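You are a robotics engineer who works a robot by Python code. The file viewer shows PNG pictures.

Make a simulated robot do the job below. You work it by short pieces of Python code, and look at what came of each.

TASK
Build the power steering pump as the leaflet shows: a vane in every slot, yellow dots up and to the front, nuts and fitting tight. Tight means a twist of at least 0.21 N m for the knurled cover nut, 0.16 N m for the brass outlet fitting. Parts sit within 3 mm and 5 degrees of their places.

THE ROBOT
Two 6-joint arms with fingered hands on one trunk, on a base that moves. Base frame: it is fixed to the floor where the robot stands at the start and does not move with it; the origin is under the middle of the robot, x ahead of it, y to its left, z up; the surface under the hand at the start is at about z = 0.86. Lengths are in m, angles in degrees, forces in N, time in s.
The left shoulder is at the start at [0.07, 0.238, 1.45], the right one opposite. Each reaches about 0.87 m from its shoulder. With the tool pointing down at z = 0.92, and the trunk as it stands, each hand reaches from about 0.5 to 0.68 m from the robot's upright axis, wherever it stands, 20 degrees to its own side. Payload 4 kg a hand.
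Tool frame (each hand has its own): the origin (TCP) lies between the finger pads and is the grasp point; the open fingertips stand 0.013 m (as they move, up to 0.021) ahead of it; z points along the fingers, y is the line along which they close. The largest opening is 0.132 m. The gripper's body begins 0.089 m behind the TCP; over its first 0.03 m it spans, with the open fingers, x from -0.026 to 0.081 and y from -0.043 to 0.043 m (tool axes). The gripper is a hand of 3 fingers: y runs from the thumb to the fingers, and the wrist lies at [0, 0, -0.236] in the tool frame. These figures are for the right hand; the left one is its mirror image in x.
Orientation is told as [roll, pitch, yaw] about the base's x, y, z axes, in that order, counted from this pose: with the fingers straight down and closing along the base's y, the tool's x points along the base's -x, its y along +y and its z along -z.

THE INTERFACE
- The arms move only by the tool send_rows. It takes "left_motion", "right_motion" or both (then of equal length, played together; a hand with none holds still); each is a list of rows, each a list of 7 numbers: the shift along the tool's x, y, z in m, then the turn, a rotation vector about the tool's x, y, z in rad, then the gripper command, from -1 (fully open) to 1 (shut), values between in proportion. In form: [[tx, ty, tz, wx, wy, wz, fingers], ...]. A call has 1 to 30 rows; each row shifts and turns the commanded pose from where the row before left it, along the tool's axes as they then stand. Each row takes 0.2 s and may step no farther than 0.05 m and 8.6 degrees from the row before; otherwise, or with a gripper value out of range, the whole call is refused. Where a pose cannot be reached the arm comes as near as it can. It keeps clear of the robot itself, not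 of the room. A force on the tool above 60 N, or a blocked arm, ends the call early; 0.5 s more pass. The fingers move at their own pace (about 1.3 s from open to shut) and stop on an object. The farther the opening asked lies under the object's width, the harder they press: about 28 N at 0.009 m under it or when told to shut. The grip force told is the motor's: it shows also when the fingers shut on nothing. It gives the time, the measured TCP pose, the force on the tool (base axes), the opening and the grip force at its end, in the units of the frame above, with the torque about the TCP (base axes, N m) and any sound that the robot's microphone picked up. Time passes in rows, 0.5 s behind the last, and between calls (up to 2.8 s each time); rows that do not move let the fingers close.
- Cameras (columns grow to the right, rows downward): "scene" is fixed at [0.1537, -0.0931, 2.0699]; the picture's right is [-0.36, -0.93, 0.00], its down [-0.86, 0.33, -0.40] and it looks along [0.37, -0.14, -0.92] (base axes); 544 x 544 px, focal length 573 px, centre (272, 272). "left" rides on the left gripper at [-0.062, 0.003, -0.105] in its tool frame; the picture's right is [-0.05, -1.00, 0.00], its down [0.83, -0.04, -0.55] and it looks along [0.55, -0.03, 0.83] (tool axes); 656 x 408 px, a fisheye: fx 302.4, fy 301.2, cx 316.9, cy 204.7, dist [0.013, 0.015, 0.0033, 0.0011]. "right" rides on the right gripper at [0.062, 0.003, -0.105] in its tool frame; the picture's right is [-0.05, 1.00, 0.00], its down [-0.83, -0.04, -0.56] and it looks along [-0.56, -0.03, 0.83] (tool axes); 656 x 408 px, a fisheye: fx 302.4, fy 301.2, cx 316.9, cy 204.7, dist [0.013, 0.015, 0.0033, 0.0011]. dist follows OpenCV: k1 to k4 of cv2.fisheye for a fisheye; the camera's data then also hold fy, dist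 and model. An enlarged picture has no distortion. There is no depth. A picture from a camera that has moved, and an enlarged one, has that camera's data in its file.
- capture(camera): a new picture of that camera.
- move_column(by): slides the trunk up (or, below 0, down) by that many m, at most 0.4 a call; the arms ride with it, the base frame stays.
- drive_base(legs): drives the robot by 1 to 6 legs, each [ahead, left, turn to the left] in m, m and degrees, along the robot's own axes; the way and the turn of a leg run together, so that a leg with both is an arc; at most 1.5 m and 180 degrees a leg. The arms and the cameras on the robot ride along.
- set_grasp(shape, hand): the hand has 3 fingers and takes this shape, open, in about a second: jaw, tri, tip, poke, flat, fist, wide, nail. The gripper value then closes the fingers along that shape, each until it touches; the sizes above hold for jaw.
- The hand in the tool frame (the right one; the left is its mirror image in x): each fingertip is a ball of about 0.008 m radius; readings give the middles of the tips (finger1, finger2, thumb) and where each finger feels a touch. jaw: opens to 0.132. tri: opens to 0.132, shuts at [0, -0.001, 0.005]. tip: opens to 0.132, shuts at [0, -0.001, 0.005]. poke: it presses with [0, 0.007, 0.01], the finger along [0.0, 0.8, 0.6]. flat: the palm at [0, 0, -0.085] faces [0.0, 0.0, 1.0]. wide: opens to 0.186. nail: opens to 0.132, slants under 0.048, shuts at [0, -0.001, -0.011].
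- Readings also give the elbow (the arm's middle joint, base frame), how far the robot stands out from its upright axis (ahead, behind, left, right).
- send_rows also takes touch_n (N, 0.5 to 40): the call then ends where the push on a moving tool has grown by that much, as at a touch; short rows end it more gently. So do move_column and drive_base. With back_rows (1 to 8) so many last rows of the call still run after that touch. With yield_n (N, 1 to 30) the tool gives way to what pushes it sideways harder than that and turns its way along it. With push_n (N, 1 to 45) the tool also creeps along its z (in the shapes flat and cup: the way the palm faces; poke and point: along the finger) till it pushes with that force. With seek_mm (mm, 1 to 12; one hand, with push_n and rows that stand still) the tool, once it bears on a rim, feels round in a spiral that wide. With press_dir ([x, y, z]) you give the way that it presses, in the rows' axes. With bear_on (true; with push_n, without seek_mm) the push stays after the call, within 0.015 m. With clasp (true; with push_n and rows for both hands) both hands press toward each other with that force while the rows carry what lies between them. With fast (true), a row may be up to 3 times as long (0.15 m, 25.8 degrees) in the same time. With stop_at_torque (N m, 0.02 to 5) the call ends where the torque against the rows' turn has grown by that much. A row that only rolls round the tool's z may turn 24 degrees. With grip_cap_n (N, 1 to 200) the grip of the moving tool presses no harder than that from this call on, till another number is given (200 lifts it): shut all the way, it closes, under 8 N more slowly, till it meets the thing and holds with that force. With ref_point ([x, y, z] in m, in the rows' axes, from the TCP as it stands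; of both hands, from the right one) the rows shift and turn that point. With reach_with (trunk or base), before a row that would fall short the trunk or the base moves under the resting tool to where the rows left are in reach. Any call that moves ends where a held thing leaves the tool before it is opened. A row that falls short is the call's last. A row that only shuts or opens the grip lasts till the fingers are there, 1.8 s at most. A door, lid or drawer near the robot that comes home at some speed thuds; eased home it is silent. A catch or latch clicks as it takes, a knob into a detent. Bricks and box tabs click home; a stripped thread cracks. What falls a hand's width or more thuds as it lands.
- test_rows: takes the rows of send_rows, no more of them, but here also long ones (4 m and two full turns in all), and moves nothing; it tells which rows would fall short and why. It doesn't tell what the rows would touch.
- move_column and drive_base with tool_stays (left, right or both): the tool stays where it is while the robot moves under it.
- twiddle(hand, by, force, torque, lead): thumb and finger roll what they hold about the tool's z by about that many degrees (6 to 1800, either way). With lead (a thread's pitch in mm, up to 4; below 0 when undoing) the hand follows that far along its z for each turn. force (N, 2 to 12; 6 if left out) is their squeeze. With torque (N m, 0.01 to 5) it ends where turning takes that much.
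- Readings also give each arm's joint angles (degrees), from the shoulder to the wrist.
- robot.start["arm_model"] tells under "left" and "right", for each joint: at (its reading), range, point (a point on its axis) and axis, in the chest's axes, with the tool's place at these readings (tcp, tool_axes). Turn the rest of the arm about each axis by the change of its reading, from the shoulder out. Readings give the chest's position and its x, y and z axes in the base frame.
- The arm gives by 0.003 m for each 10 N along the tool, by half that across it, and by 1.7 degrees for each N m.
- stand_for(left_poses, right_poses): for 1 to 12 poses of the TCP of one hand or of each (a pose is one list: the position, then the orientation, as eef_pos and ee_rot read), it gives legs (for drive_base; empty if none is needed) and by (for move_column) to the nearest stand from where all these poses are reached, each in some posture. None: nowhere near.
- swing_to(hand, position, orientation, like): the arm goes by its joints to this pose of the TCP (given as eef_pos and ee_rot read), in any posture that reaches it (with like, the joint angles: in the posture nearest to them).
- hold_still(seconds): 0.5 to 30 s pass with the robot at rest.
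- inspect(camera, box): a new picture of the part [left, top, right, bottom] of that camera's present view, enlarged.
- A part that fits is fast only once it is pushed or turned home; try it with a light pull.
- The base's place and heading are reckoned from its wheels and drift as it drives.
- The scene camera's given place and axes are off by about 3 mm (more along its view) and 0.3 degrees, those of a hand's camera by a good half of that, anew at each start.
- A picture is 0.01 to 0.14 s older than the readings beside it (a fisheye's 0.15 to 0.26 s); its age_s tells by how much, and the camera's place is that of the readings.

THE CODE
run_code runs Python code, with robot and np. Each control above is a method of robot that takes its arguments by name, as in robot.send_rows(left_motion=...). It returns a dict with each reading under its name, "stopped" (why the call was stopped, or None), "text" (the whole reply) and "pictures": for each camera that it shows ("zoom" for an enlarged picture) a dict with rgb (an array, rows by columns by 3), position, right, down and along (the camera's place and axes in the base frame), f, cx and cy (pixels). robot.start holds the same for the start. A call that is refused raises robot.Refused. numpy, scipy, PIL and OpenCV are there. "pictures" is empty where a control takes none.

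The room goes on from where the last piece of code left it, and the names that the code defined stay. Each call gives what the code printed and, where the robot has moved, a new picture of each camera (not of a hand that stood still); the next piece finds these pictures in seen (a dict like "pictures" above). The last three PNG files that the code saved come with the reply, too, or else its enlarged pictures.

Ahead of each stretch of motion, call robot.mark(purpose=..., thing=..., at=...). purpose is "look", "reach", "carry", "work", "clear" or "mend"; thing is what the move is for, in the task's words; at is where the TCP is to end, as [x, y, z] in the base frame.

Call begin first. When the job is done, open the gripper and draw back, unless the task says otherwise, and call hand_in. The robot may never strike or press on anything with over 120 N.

Request:
begin()

```text
The code runs in /workdir/runs/start0.
time_s: 0.0
left_eef_pos: [0.6316, 0.1147, 1.116]
left_ee_rot: [0.0, 0.1, 0.1]
left_ft_force: [-0.9, -0.7, 0.3]
left_torque: [0.0, 0.0, -0.01]
left_grip_width: 0.1319
left_gripper_force: 0.1
left_shape: jaw
left_fingertips: [[-0.0115, 0.0744, 0.0052], [0.0122, 0.0746, 0.0055], [0.0, -0.0754, 0.0046]]
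left_joint angles: [49.5, -14.0, 0.0, 60.5, -9.6, -110.6, 97.4]
left_elbow: [0.326, 0.1602, 1.2672]
right_eef_pos: [0.38, -0.2384, 0.9851]
right_ee_rot: [0.1, 0.1, 0.0]
right_ft_force: [0.1, 0.2, -0.2]
right_torque: [0.01, 0.0, 0.02]
right_grip_width: 0.1317
right_gripper_force: 0.0
right_shape: jaw
right_fingertips: [[0.0114, 0.0741, 0.0046], [-0.0118, 0.075, 0.0043], [0.0003, -0.0753, 0.0036]]
right_joint angles: [-4.4, 0.2, 0.0, 117.6, 0.2, -113.1, -89.9]
right_elbow: [0.0754, -0.2362, 1.1278]
trunk travel left (down, up): [-0.895, 0.045]
robot x, y, heading: [0.0002, 0.0015, -0.2]
stands out: [0.719, 0.235, 0.304, 0.324]
chest position: [0.0026, 0.0003, 1.4485]
chest axes: [[1.0, 0.0, -0.0026], [0.0, 1.0, 0.0004], [0.0026, -0.0004, 1.0]]
at 0 s; pictures: scene, right, left
```

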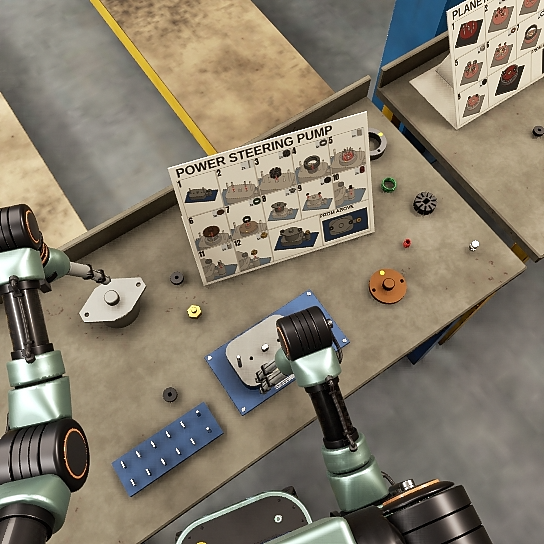

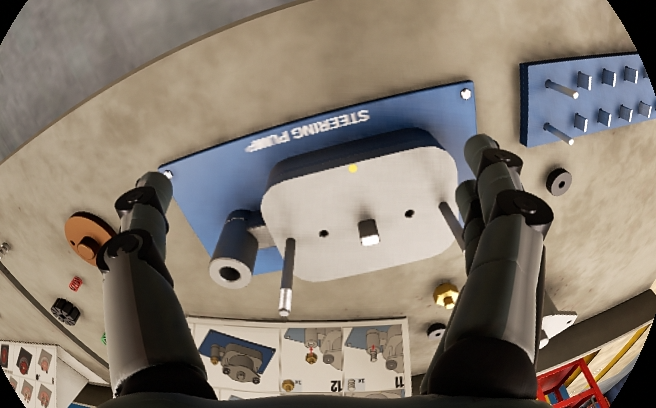

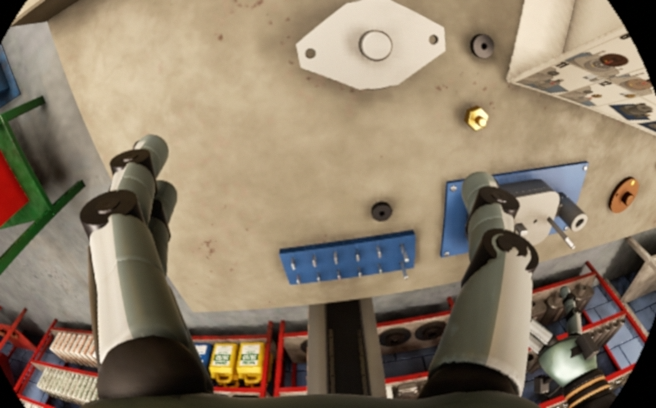

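```python
import numpy as np, cv2
from PIL import Image
def save(p,name,scale=1):
    im=Image.fromarray(np.asarray(p['rgb']).astype(np.uint8))
    if scale!=1: im=im.resize((int(im.width*scale),int(im.height*scale)),Image.LANCZOS)
    im.save(name)
r=robot.inspect(camera='scene',box=[160,105,385,290])
print(r.keys()); z=r['pictures']['zoom']; print({k:v for k,v in z.items() if k!='rgb'}, z['rgb'].shape)
save(z,'a.png')
print({k:(v if k not in('pictures',) else None) for k,v in robot.start.items()})
```

```text
dict_keys(['stopped', 'text', '2.42 times; it has an f, cx and cy of its own', 'pictures'])
{'position': array([ 0.1537, -0.0931,  2.0699]), 'right': array([-0.3598, -0.933 ,  0.    ]), 'down': array([-0.8559,  0.3301, -0.3982]), 'along': array([ 0.3715, -0.1433, -0.9173]), 'f': 1385.4, 'cx': 270.8, 'cy': 452.1, 'age_s': 0.077} (544, 544, 3)
{'stopped': None, 'text': 'time_s: 0.0\nleft_eef_pos: [0.6316, 0.1147, 1.116]\nleft_ee_rot: [0.0, 0.1, 0.1]\nleft_ft_force: [-0.9, -0.7, 0.3]\nleft_torque: [0.0, 0.0, -0.01]\nleft_grip_width: 0.1319\nleft_gripper_force: 0.1\nleft_shape: jaw\nleft_fingertips: [[-0.0115, 0.0744, 0.0052], [0.0122, 0.0746, 0.0055], [0.0, -0.0754, 0.0046]]\nleft_joint angles: [49.5, -14.0, 0.0, 60.5, -9.6, -110.6, 97.4]\nleft_elbow: [0.326, 0.1602, 1.2672]\nright_eef_pos: [0.38, -0.2384, 0.9851]\nright_ee_rot: [0.1, 0.1, 0.0]\nright_ft_force: [0.1, 0.2, -0.2]\nright_torque: [0.01, 0.0, 0.02]\nright_grip_width: 0.1317\nright_gripper_force: 0.0\nright_shape: jaw\nright_fingertips: [[0.0114, 0.0741, 0.0046], [-0.0118, 0.075, 0.0043], [0.0003, -0.0753, 0.0036]]\nright_joint angles: [-4.4, 0.2, 0.0, 117.6, 0.2, -113.1, -89.9]\nright_elbow: [0.0754, -0.2362, 1.1278]\ntrunk travel left (down, up): [-0.895, 0.045]\nrobot x, y, heading: [0.0002, 0.0015, -0.2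]\nstands out: [0.719, 0.235, 0.304, 0.324]\nchest position: [0.0026, 0.0003, 1.4485]\nchest axes: [[1.0, 0.0, -0.0026], [0.0, 1.0, 0.0004], [0.0026, -0.0004, 1.0]]', 'time_s': 0.0, 'left_eef_pos': [0.6316, 0.1147, 1.116], 'left_ee_rot': [0.0, 0.1, 0.1], 'left_ft_force': [-0.9, -0.7, 0.3], 'left_torque': [0.0, 0.0, -0.01], 'left_grip_width': 0.1319, 'left_gripper_force': 0.1, 'left_shape': 'jaw', 'left_fingertips': [[-0.0115, 0.0744, 0.0052], [0.0122, 0.0746, 0.0055], [0.0, -0.0754, 0.0046]], 'left_joint angles': [49.5, -14.0, 0.0, 60.5, -9.6, -110.6, 97.4], 'left_elbow': [0.326, 0.1602, 1.2672], 'right_eef_pos': [0.38, -0.2384, 0.9851], 'right_ee_rot': [0.1, 0.1, 0.0], 'right_ft_force': [0.1, 0.2, -0.2], 'right_torque': [0.01, 0.0, 0.02], 'right_grip_width': 0.1317, 'right_gripper_force': 0.0, 'right_shape': 'jaw', 'right_fingertips': [[0.0114, 0.0741, 0.0046], [-0.0118, 0.075, 0.0043], [0.0003, -0.0753, 0.0036]], 'right_joint angles': [-4.4, 0.2, 0.0, 117.6, 0.2, -113.1, -89.9], 'right_elbow': [0.0754, -0.2362, 1.1278], 'trunk travel left (down, up)': [-0.895, 0.045], 'robot x, y, heading': [0.0002, 0.0015, -0.2], 'stands out': [0.719, 0.235, 0.304, 0.324], 'chest position': [0.0026, 0.0003, 1.4485], 'chest axes': [[1.0, 0.0, -0.0026], [0.0, 1.0, 0.0004], [0.0026, -0.0004, 1.0]], 'pictures': None, 'arm_model': {'left': {'at': [49.55, -14.02, 0.0, 60.52, -9.64, -110.57, 97.41], 'range': [[-66.0, 170.0], [-23.0, 147.0], [0.0, 0.0], [2.0, 144.0], [-164.0, 164.0], [-115.0, 115.0], [-172.0, 172.0]], 'point': [[0.0663, 0.1684, 0.0005], [0.0663, 0.2382, 0.0005], [0.1374, 0.2149, -0.0598], [0.3228, 0.1605, -0.1778], [0.4261, 0.1421, -0.1695], [0.625, 0.1166, -0.0934], [0.6253, 0.1165, -0.1484]], 'axis': [[0.0, -1.0, 0.0004], [0.6469, 0.0003, 0.7626], [0.0, 0.0, 0.0], [-0.1848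, -0.9701, 0.1571], [-0.9272, 0.1191, -0.3551], [-0.1276, -0.9918, 0.0005], [-0.0038, 0.001, 1.0]], 'slides': [False, False, False, False, False, False, False], 'tcp': [0.6259, 0.1164, -0.3297], 'tool_axes': [[-1.0, -0.0014, -0.0038], [-0.0014, 1.0, -0.001], [0.0038, -0.001, -1.0]]}, 'right': {'at': [-4.44, 0.17, 0.0, 117.58, 0.17, -113.06, -89.94], 'range': [[-66.0, 170.0], [-23.0, 147.0], [0.0, 0.0], [2.0, 144.0], [-164.0, 164.0], [-115.0, 115.0], [-172.0, 172.0]], 'point': [[0.0663, -0.1673, 0.0007], [0.0663, -0.2371, 0.0007], [0.0591, -0.2375, -0.0952], [0.0721, -0.2382, -0.3212], [0.1767, -0.2381, -0.3087], [0.3737, -0.2378, -0.2239], [0.3739, -0.2378, -0.2789]], 'axis': [[0.0, -1.0, 0.0004], [-0.9972, 0.0, 0.0748], [0.0, 0.0, 0.0], [0.0002, -1.0, 0.0033], [0.9185, 0.0015, 0.3955], [0.0014, -1.0, 0.0006], [0.0041, -0.0006, -1.0]], 'slides': [False, False, False, False, False, False, False], 'tcp': [0.3747, -0.2379, -0.4603], 'tool_axes': [[-1.0, -0.0003, -0.0041], [-0.0003, 1.0, -0.0006], [0.0041, -0.0006, -1.0]]}}}
at 0 s; pictures: a.png
```

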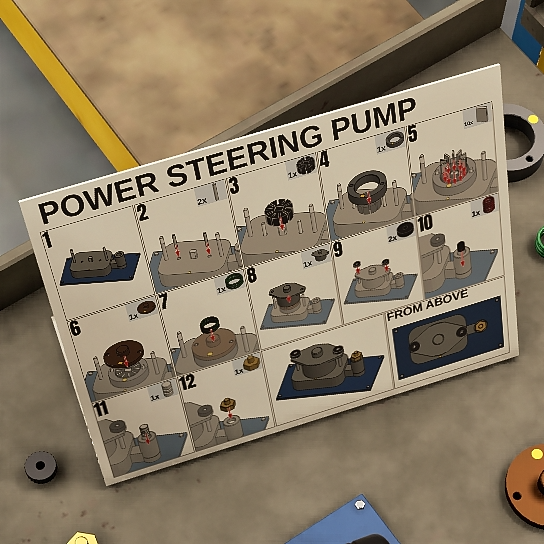

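```python
def zoom(cam,box):
    return robot.inspect(camera=cam,box=list(box))['pictures']['zoom']
def mosaic(ims,cols,name,scale=1):
    ims=[np.asarray(i) for i in ims]
    h=max(i.shape[0] for i in ims); w=max(i.shape[1] for i in ims)
    rows=(len(ims)+cols-1)//cols
    M=np.zeros((h*rows,w*cols,3),np.uint8)
    for k,i in enumerate(ims):
        M[(k//cols)*h:(k//cols)*h+i.shape[0],(k%cols)*w:(k%cols)*w+i.shape[1]]=i
    im=Image.fromarray(M)
    if scale!=1: im=im.resize((int(im.width*scale),int(im.height*scale)),Image.LANCZOS)
    im.save(name)
save(zoom('scene',[175,150,265,240]),'a.png',2)
save(zoom('scene',[250,130,340,220]),'b.png',2)
save(zoom('scene',[290,125,380,215]),'c.png',2)
```

```text
at 0 s; pictures: a.png, b.png, c.png
```

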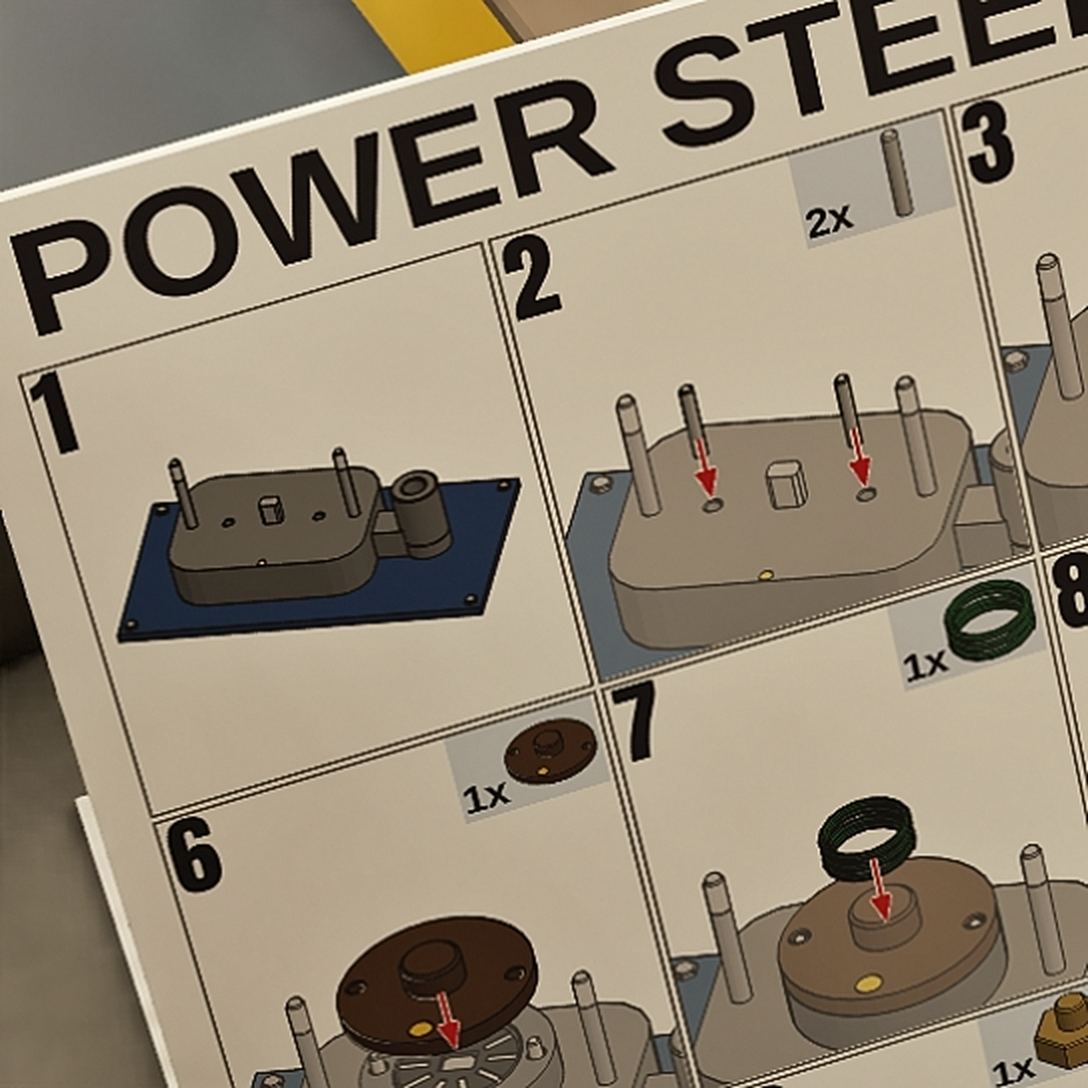

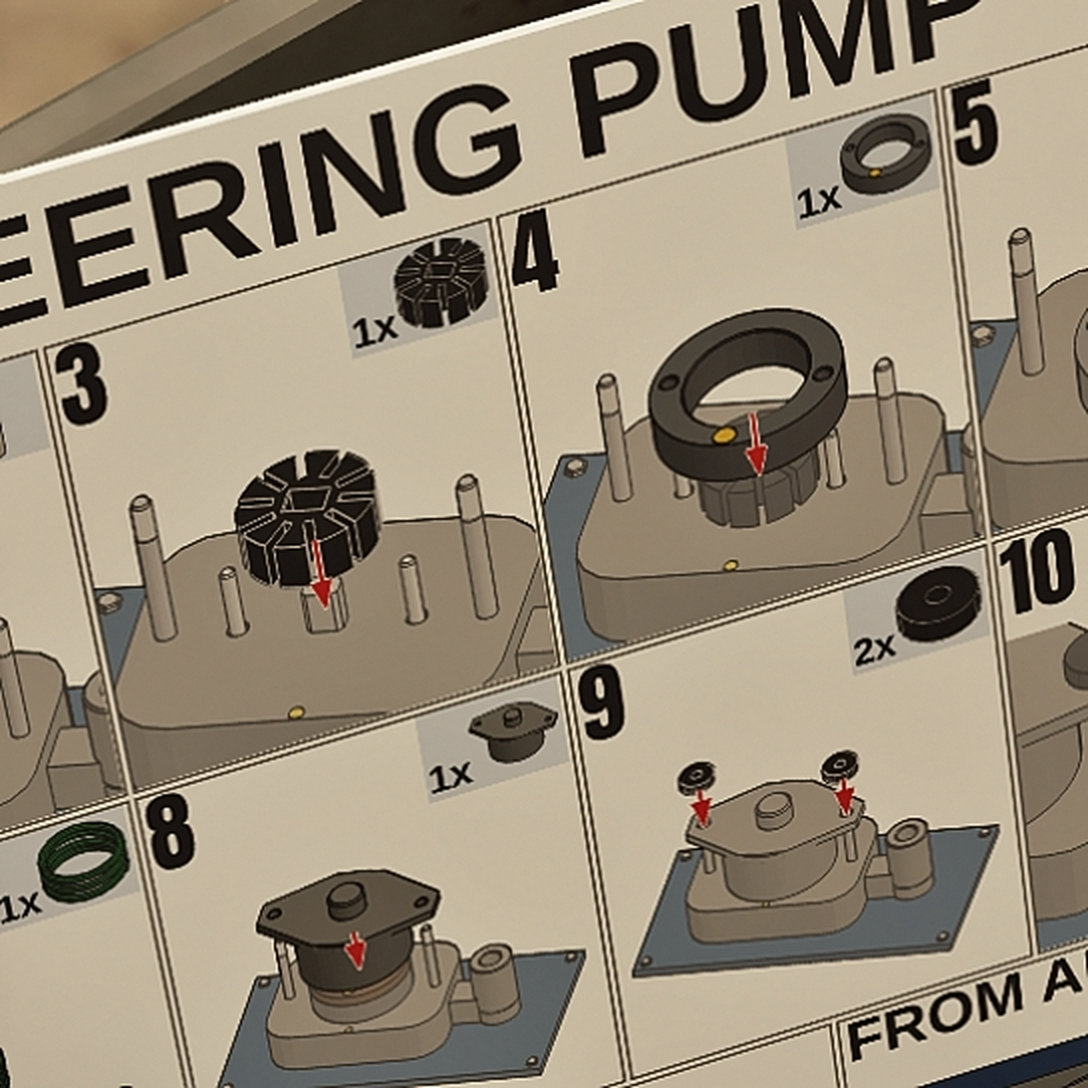

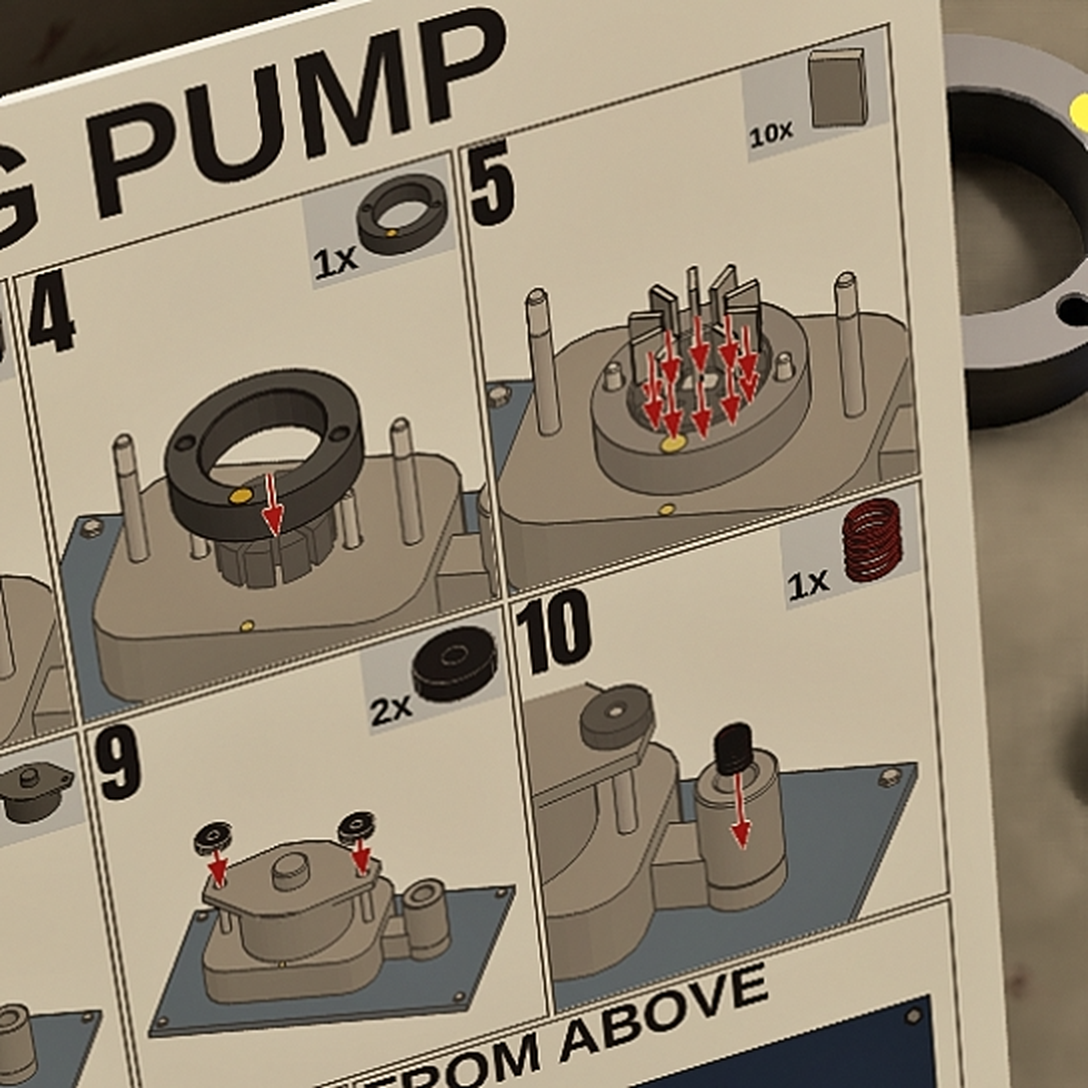

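```python
save(zoom('scene',[185,200,275,290]),'a.png',2)
save(zoom('scene',[255,180,345,270]),'b.png',2)
save(zoom('scene',[295,170,385,260]),'c.png',2)
```

```text
at 0 s; pictures: a.png, b.png, c.png
```

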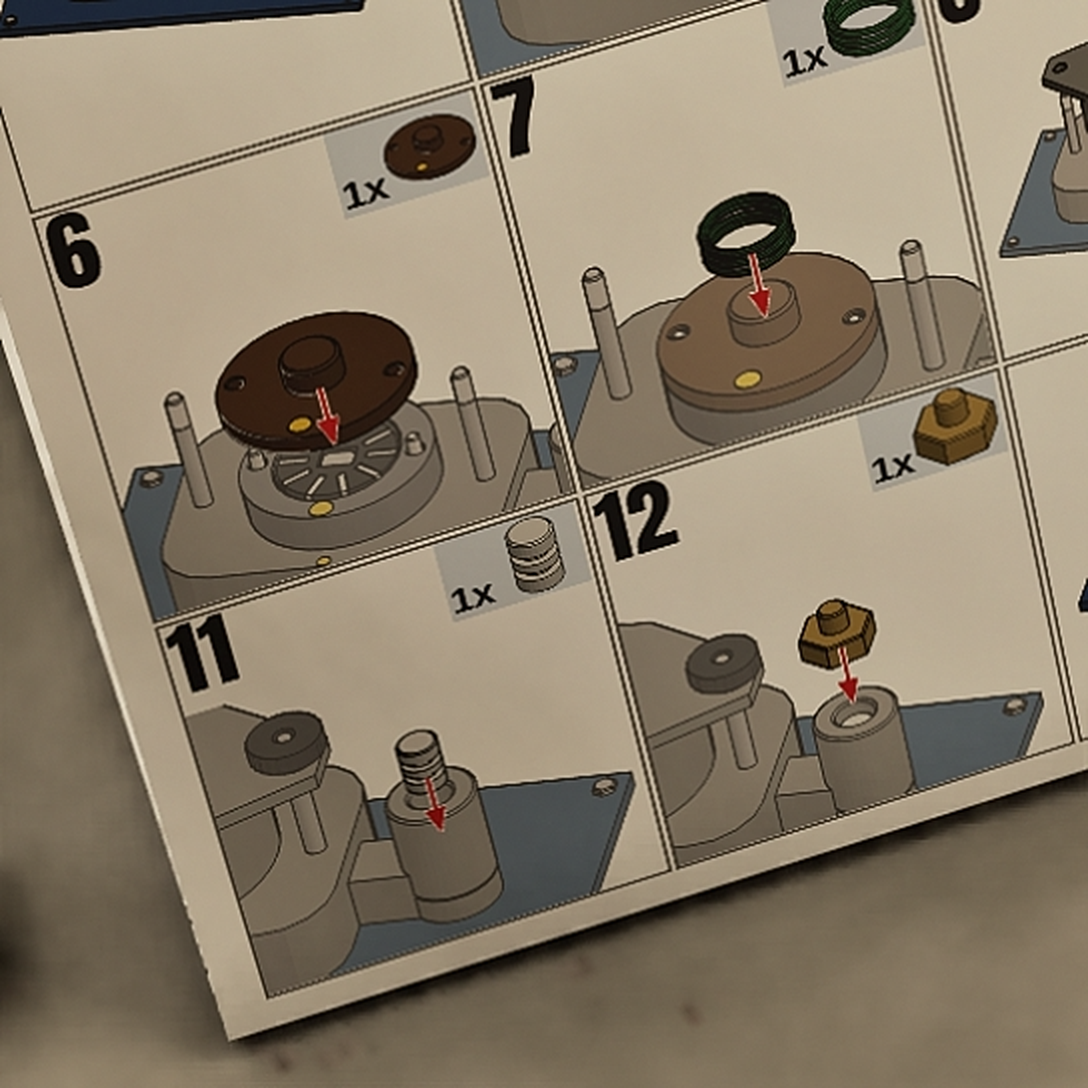

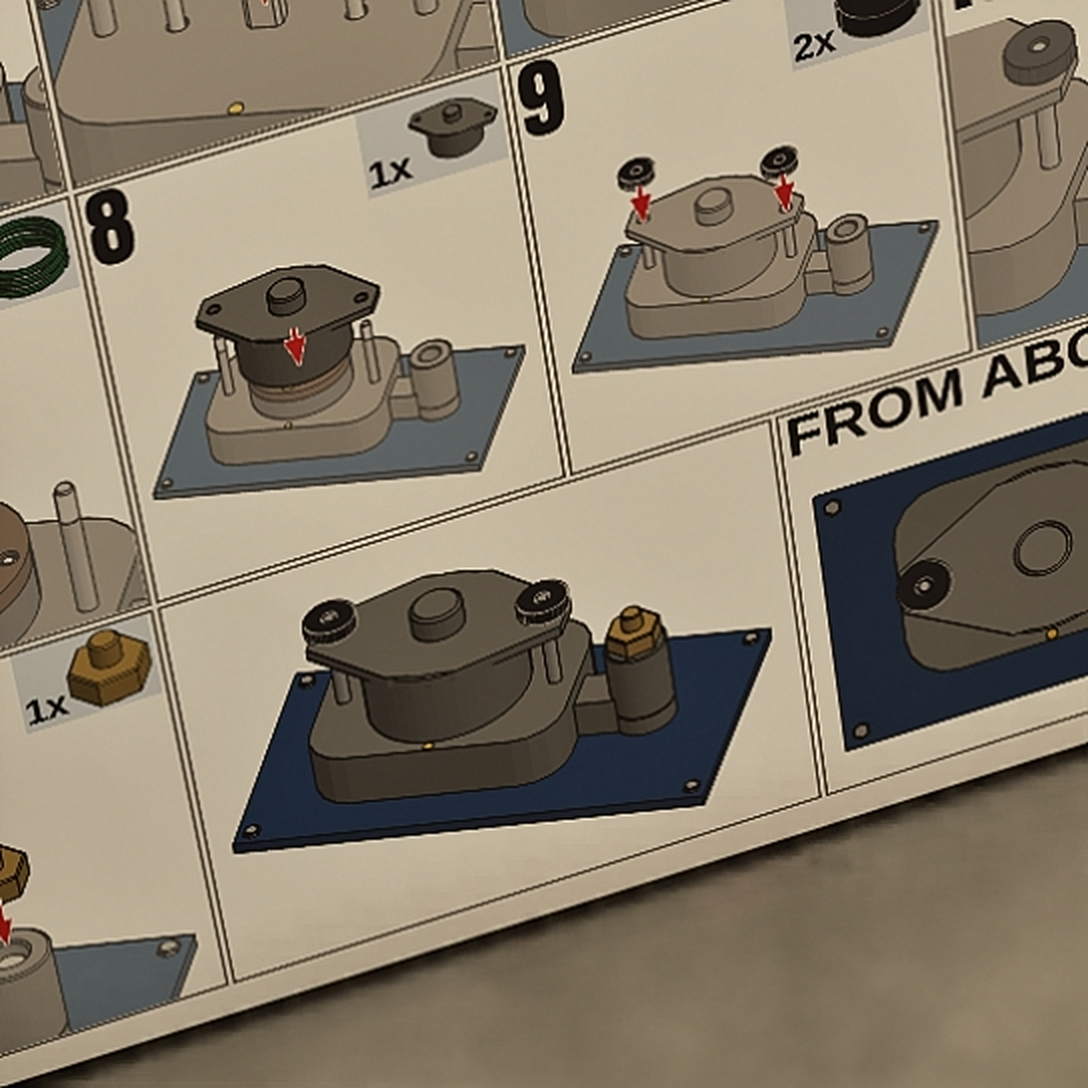

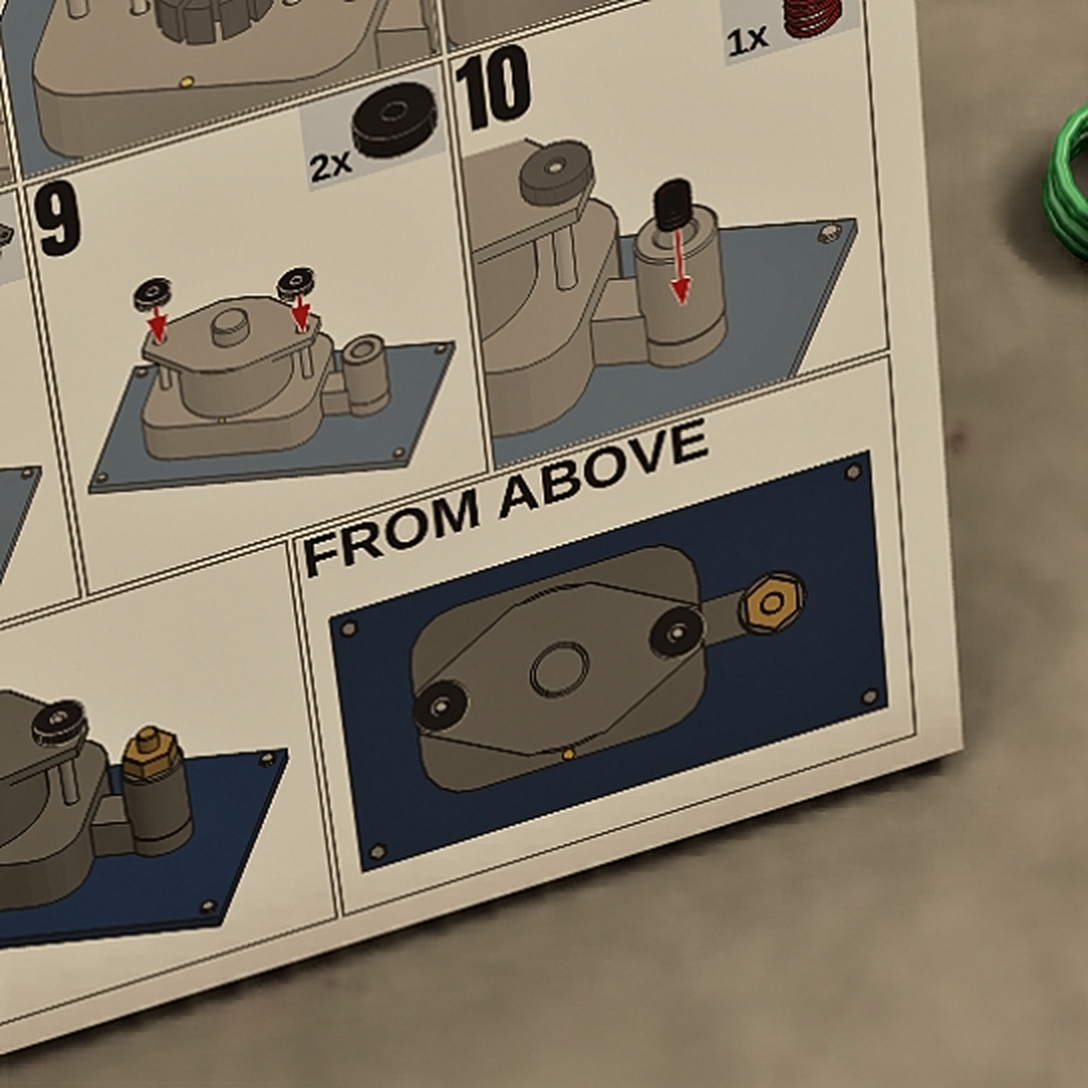

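```python
Z={}
Z['rack']=zoom('scene',[110,385,230,505]); save(Z['rack'],'a.png',2)
Z['parts']=zoom('scene',[350,120,500,310]); save(Z['parts'],'b.png',2)
Z['base']=zoom('scene',[200,280,360,425]); save(Z['base'],'c.png',2)
```

```text
at 0 s; pictures: a.png, b.png, c.png
```

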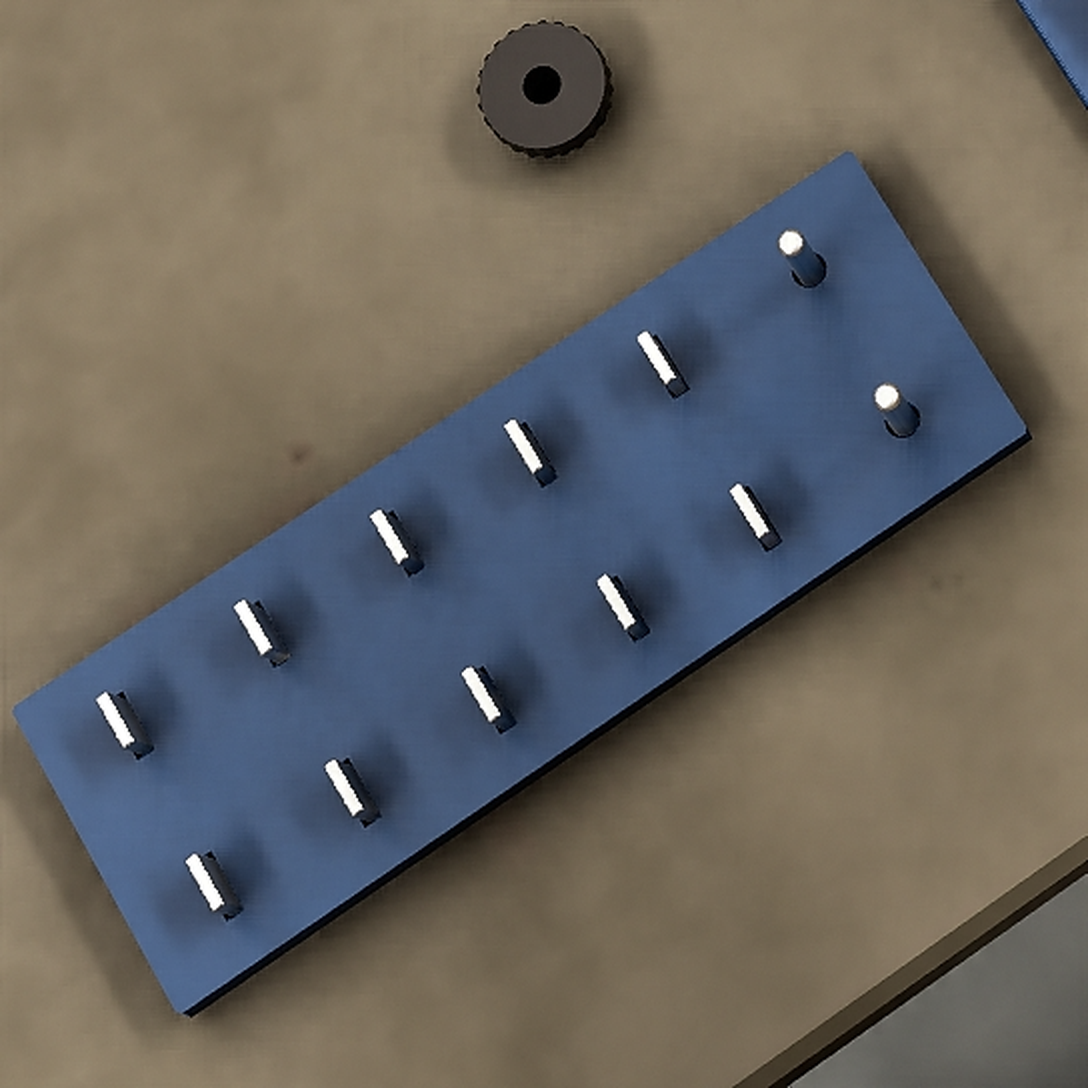

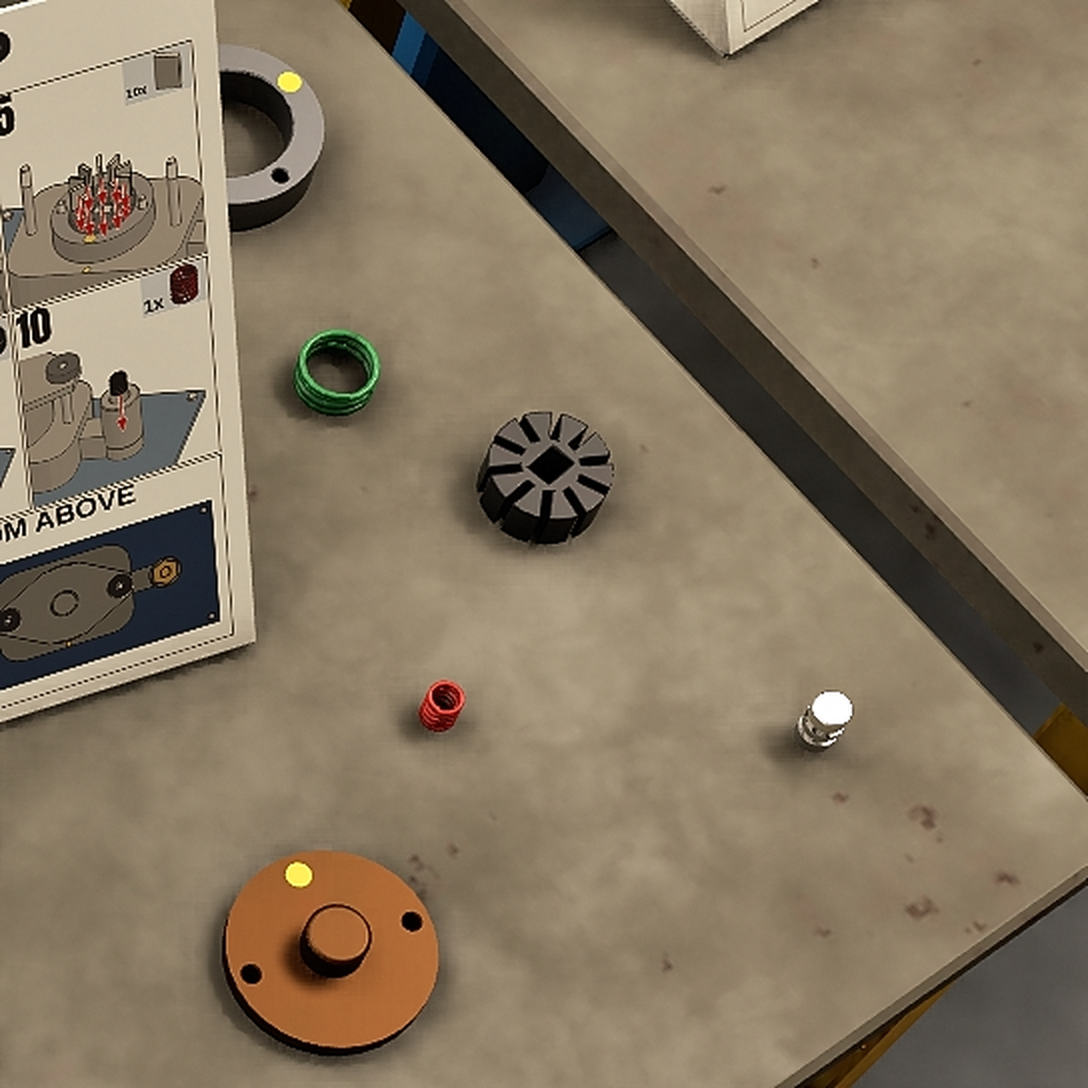

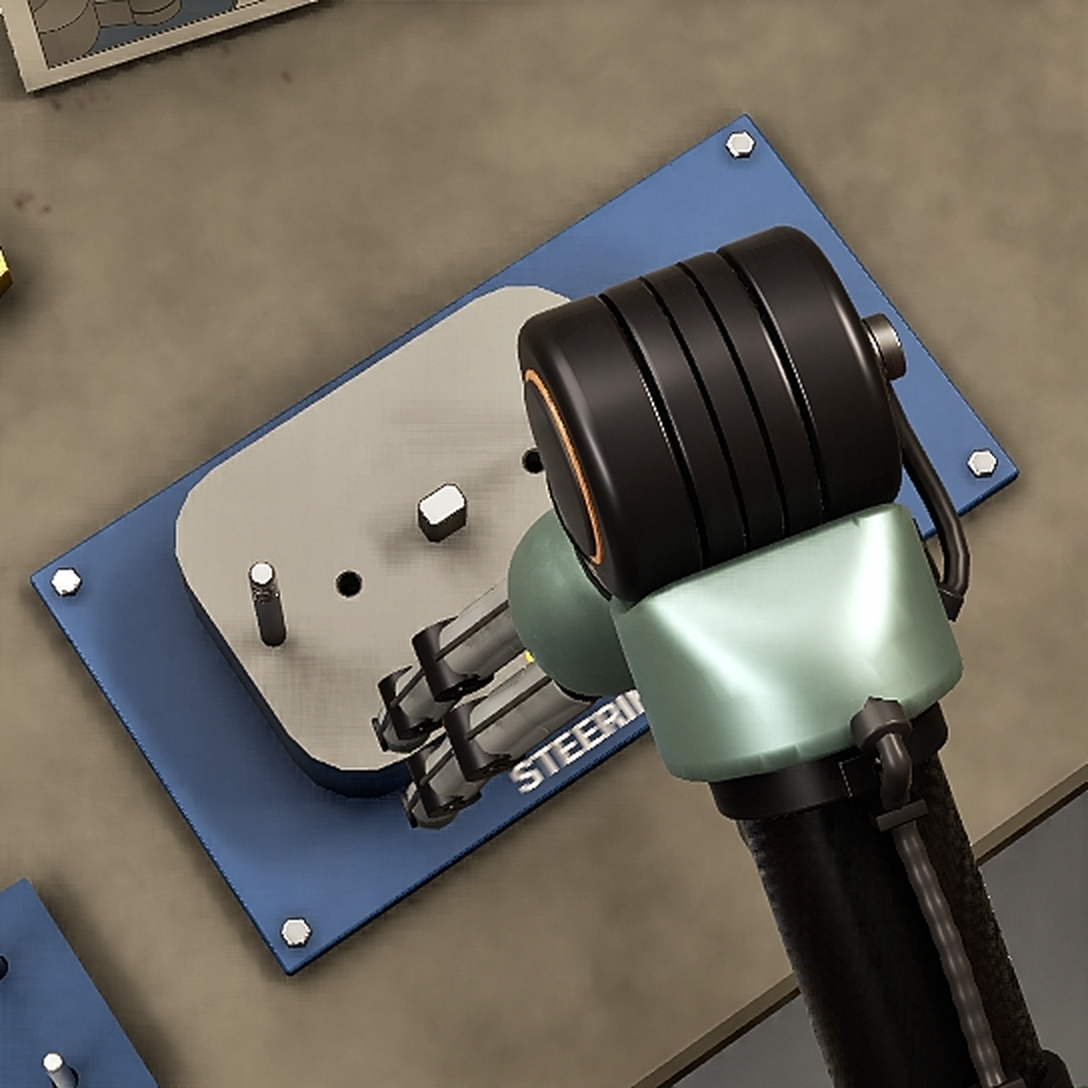

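```python
Z['r_base']=zoom('right',[190,100,490,330]); save(Z['r_base'],'a.png',2)
Z['r_rack']=zoom('right',[510,30,656,170]); save(Z['r_rack'],'b.png',2)
Z['l_rack']=zoom('left',[270,195,430,300]); save(Z['l_rack'],'c.png',2)
for k in ['r_base','r_rack','l_rack']: print({a:v for a,v in Z[k].items() if a!='rgb'},Z[k]['rgb'].shape)
print({c:{a:v for a,v in p.items() if a!='rgb'} for c,p in robot.start['pictures'].items()})
```

```text
{'position': array([ 0.3175, -0.2356,  1.09  ]), 'right': array([ 5.280e-02,  9.986e-01, -5.000e-04]), 'down': array([ 0.8311, -0.0437,  0.5545]), 'along': array([ 0.5537, -0.0296, -0.8322]), 'f': 568.3, 'cx': 268.5, 'cy': 302.4, 'age_s': 0.23} (656, 656, 3)
{'position': array([ 0.3175, -0.2356,  1.09  ]), 'right': array([ 5.280e-02,  9.986e-01, -5.000e-04]), 'down': array([ 0.8311, -0.0437,  0.5545]), 'along': array([ 0.5537, -0.0296, -0.8322]), 'f': 326.2, 'cx': -43.6, 'cy': 699.2, 'age_s': 0.23} (656, 656, 3)
{'position': array([0.6928, 0.1179, 1.221 ]), 'right': array([ 5.400e-02, -9.986e-01,  4.000e-04]), 'down': array([-0.8302, -0.0447,  0.5556]), 'along': array([-0.5548, -0.0303, -0.8315]), 'f': 1158.0, 'cx': 186.6, 'cy': 148.8, 'age_s': 0.212} (656, 656, 3)
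{'scene': {'position': array([ 0.1537, -0.0931,  2.0699]), 'right': array([-0.3598, -0.933 ,  0.    ]), 'down': array([-0.8559,  0.3301, -0.3982]), 'along': array([ 0.3715, -0.1433, -0.9173]), 'f': 573.0, 'cx': 272.0, 'cy': 272.0, 'age_s': 0.077}, 'right': {'position': array([ 0.3175, -0.2356,  1.09  ]), 'right': array([ 5.280e-02,  9.986e-01, -5.000e-04]), 'down': array([ 0.8311, -0.0437,  0.5545]), 'along': array([ 0.5537, -0.0296, -0.8322]), 'f': 302.4, 'cx': 316.9, 'cy': 204.7, 'fy': 301.2, 'dist': array([0.013 , 0.015 , 0.0033, 0.0011]), 'model': 'fisheye', 'age_s': 0.23}, 'left': {'position': array([0.6928, 0.1179, 1.221 ]), 'right': array([ 5.400e-02, -9.986e-01,  4.000e-04]), 'down': array([-0.8302, -0.0447,  0.5556]), 'along': array([-0.5548, -0.0303, -0.8315]), 'f': 302.4, 'cx': 316.9, 'cy': 204.7, 'fy': 301.2, 'dist': array([0.013 , 0.015 , 0.0033, 0.0011]), 'model': 'fisheye', 'age_s': 0.212}}
at 0 s; pictures: a.png, b.png, c.png
```

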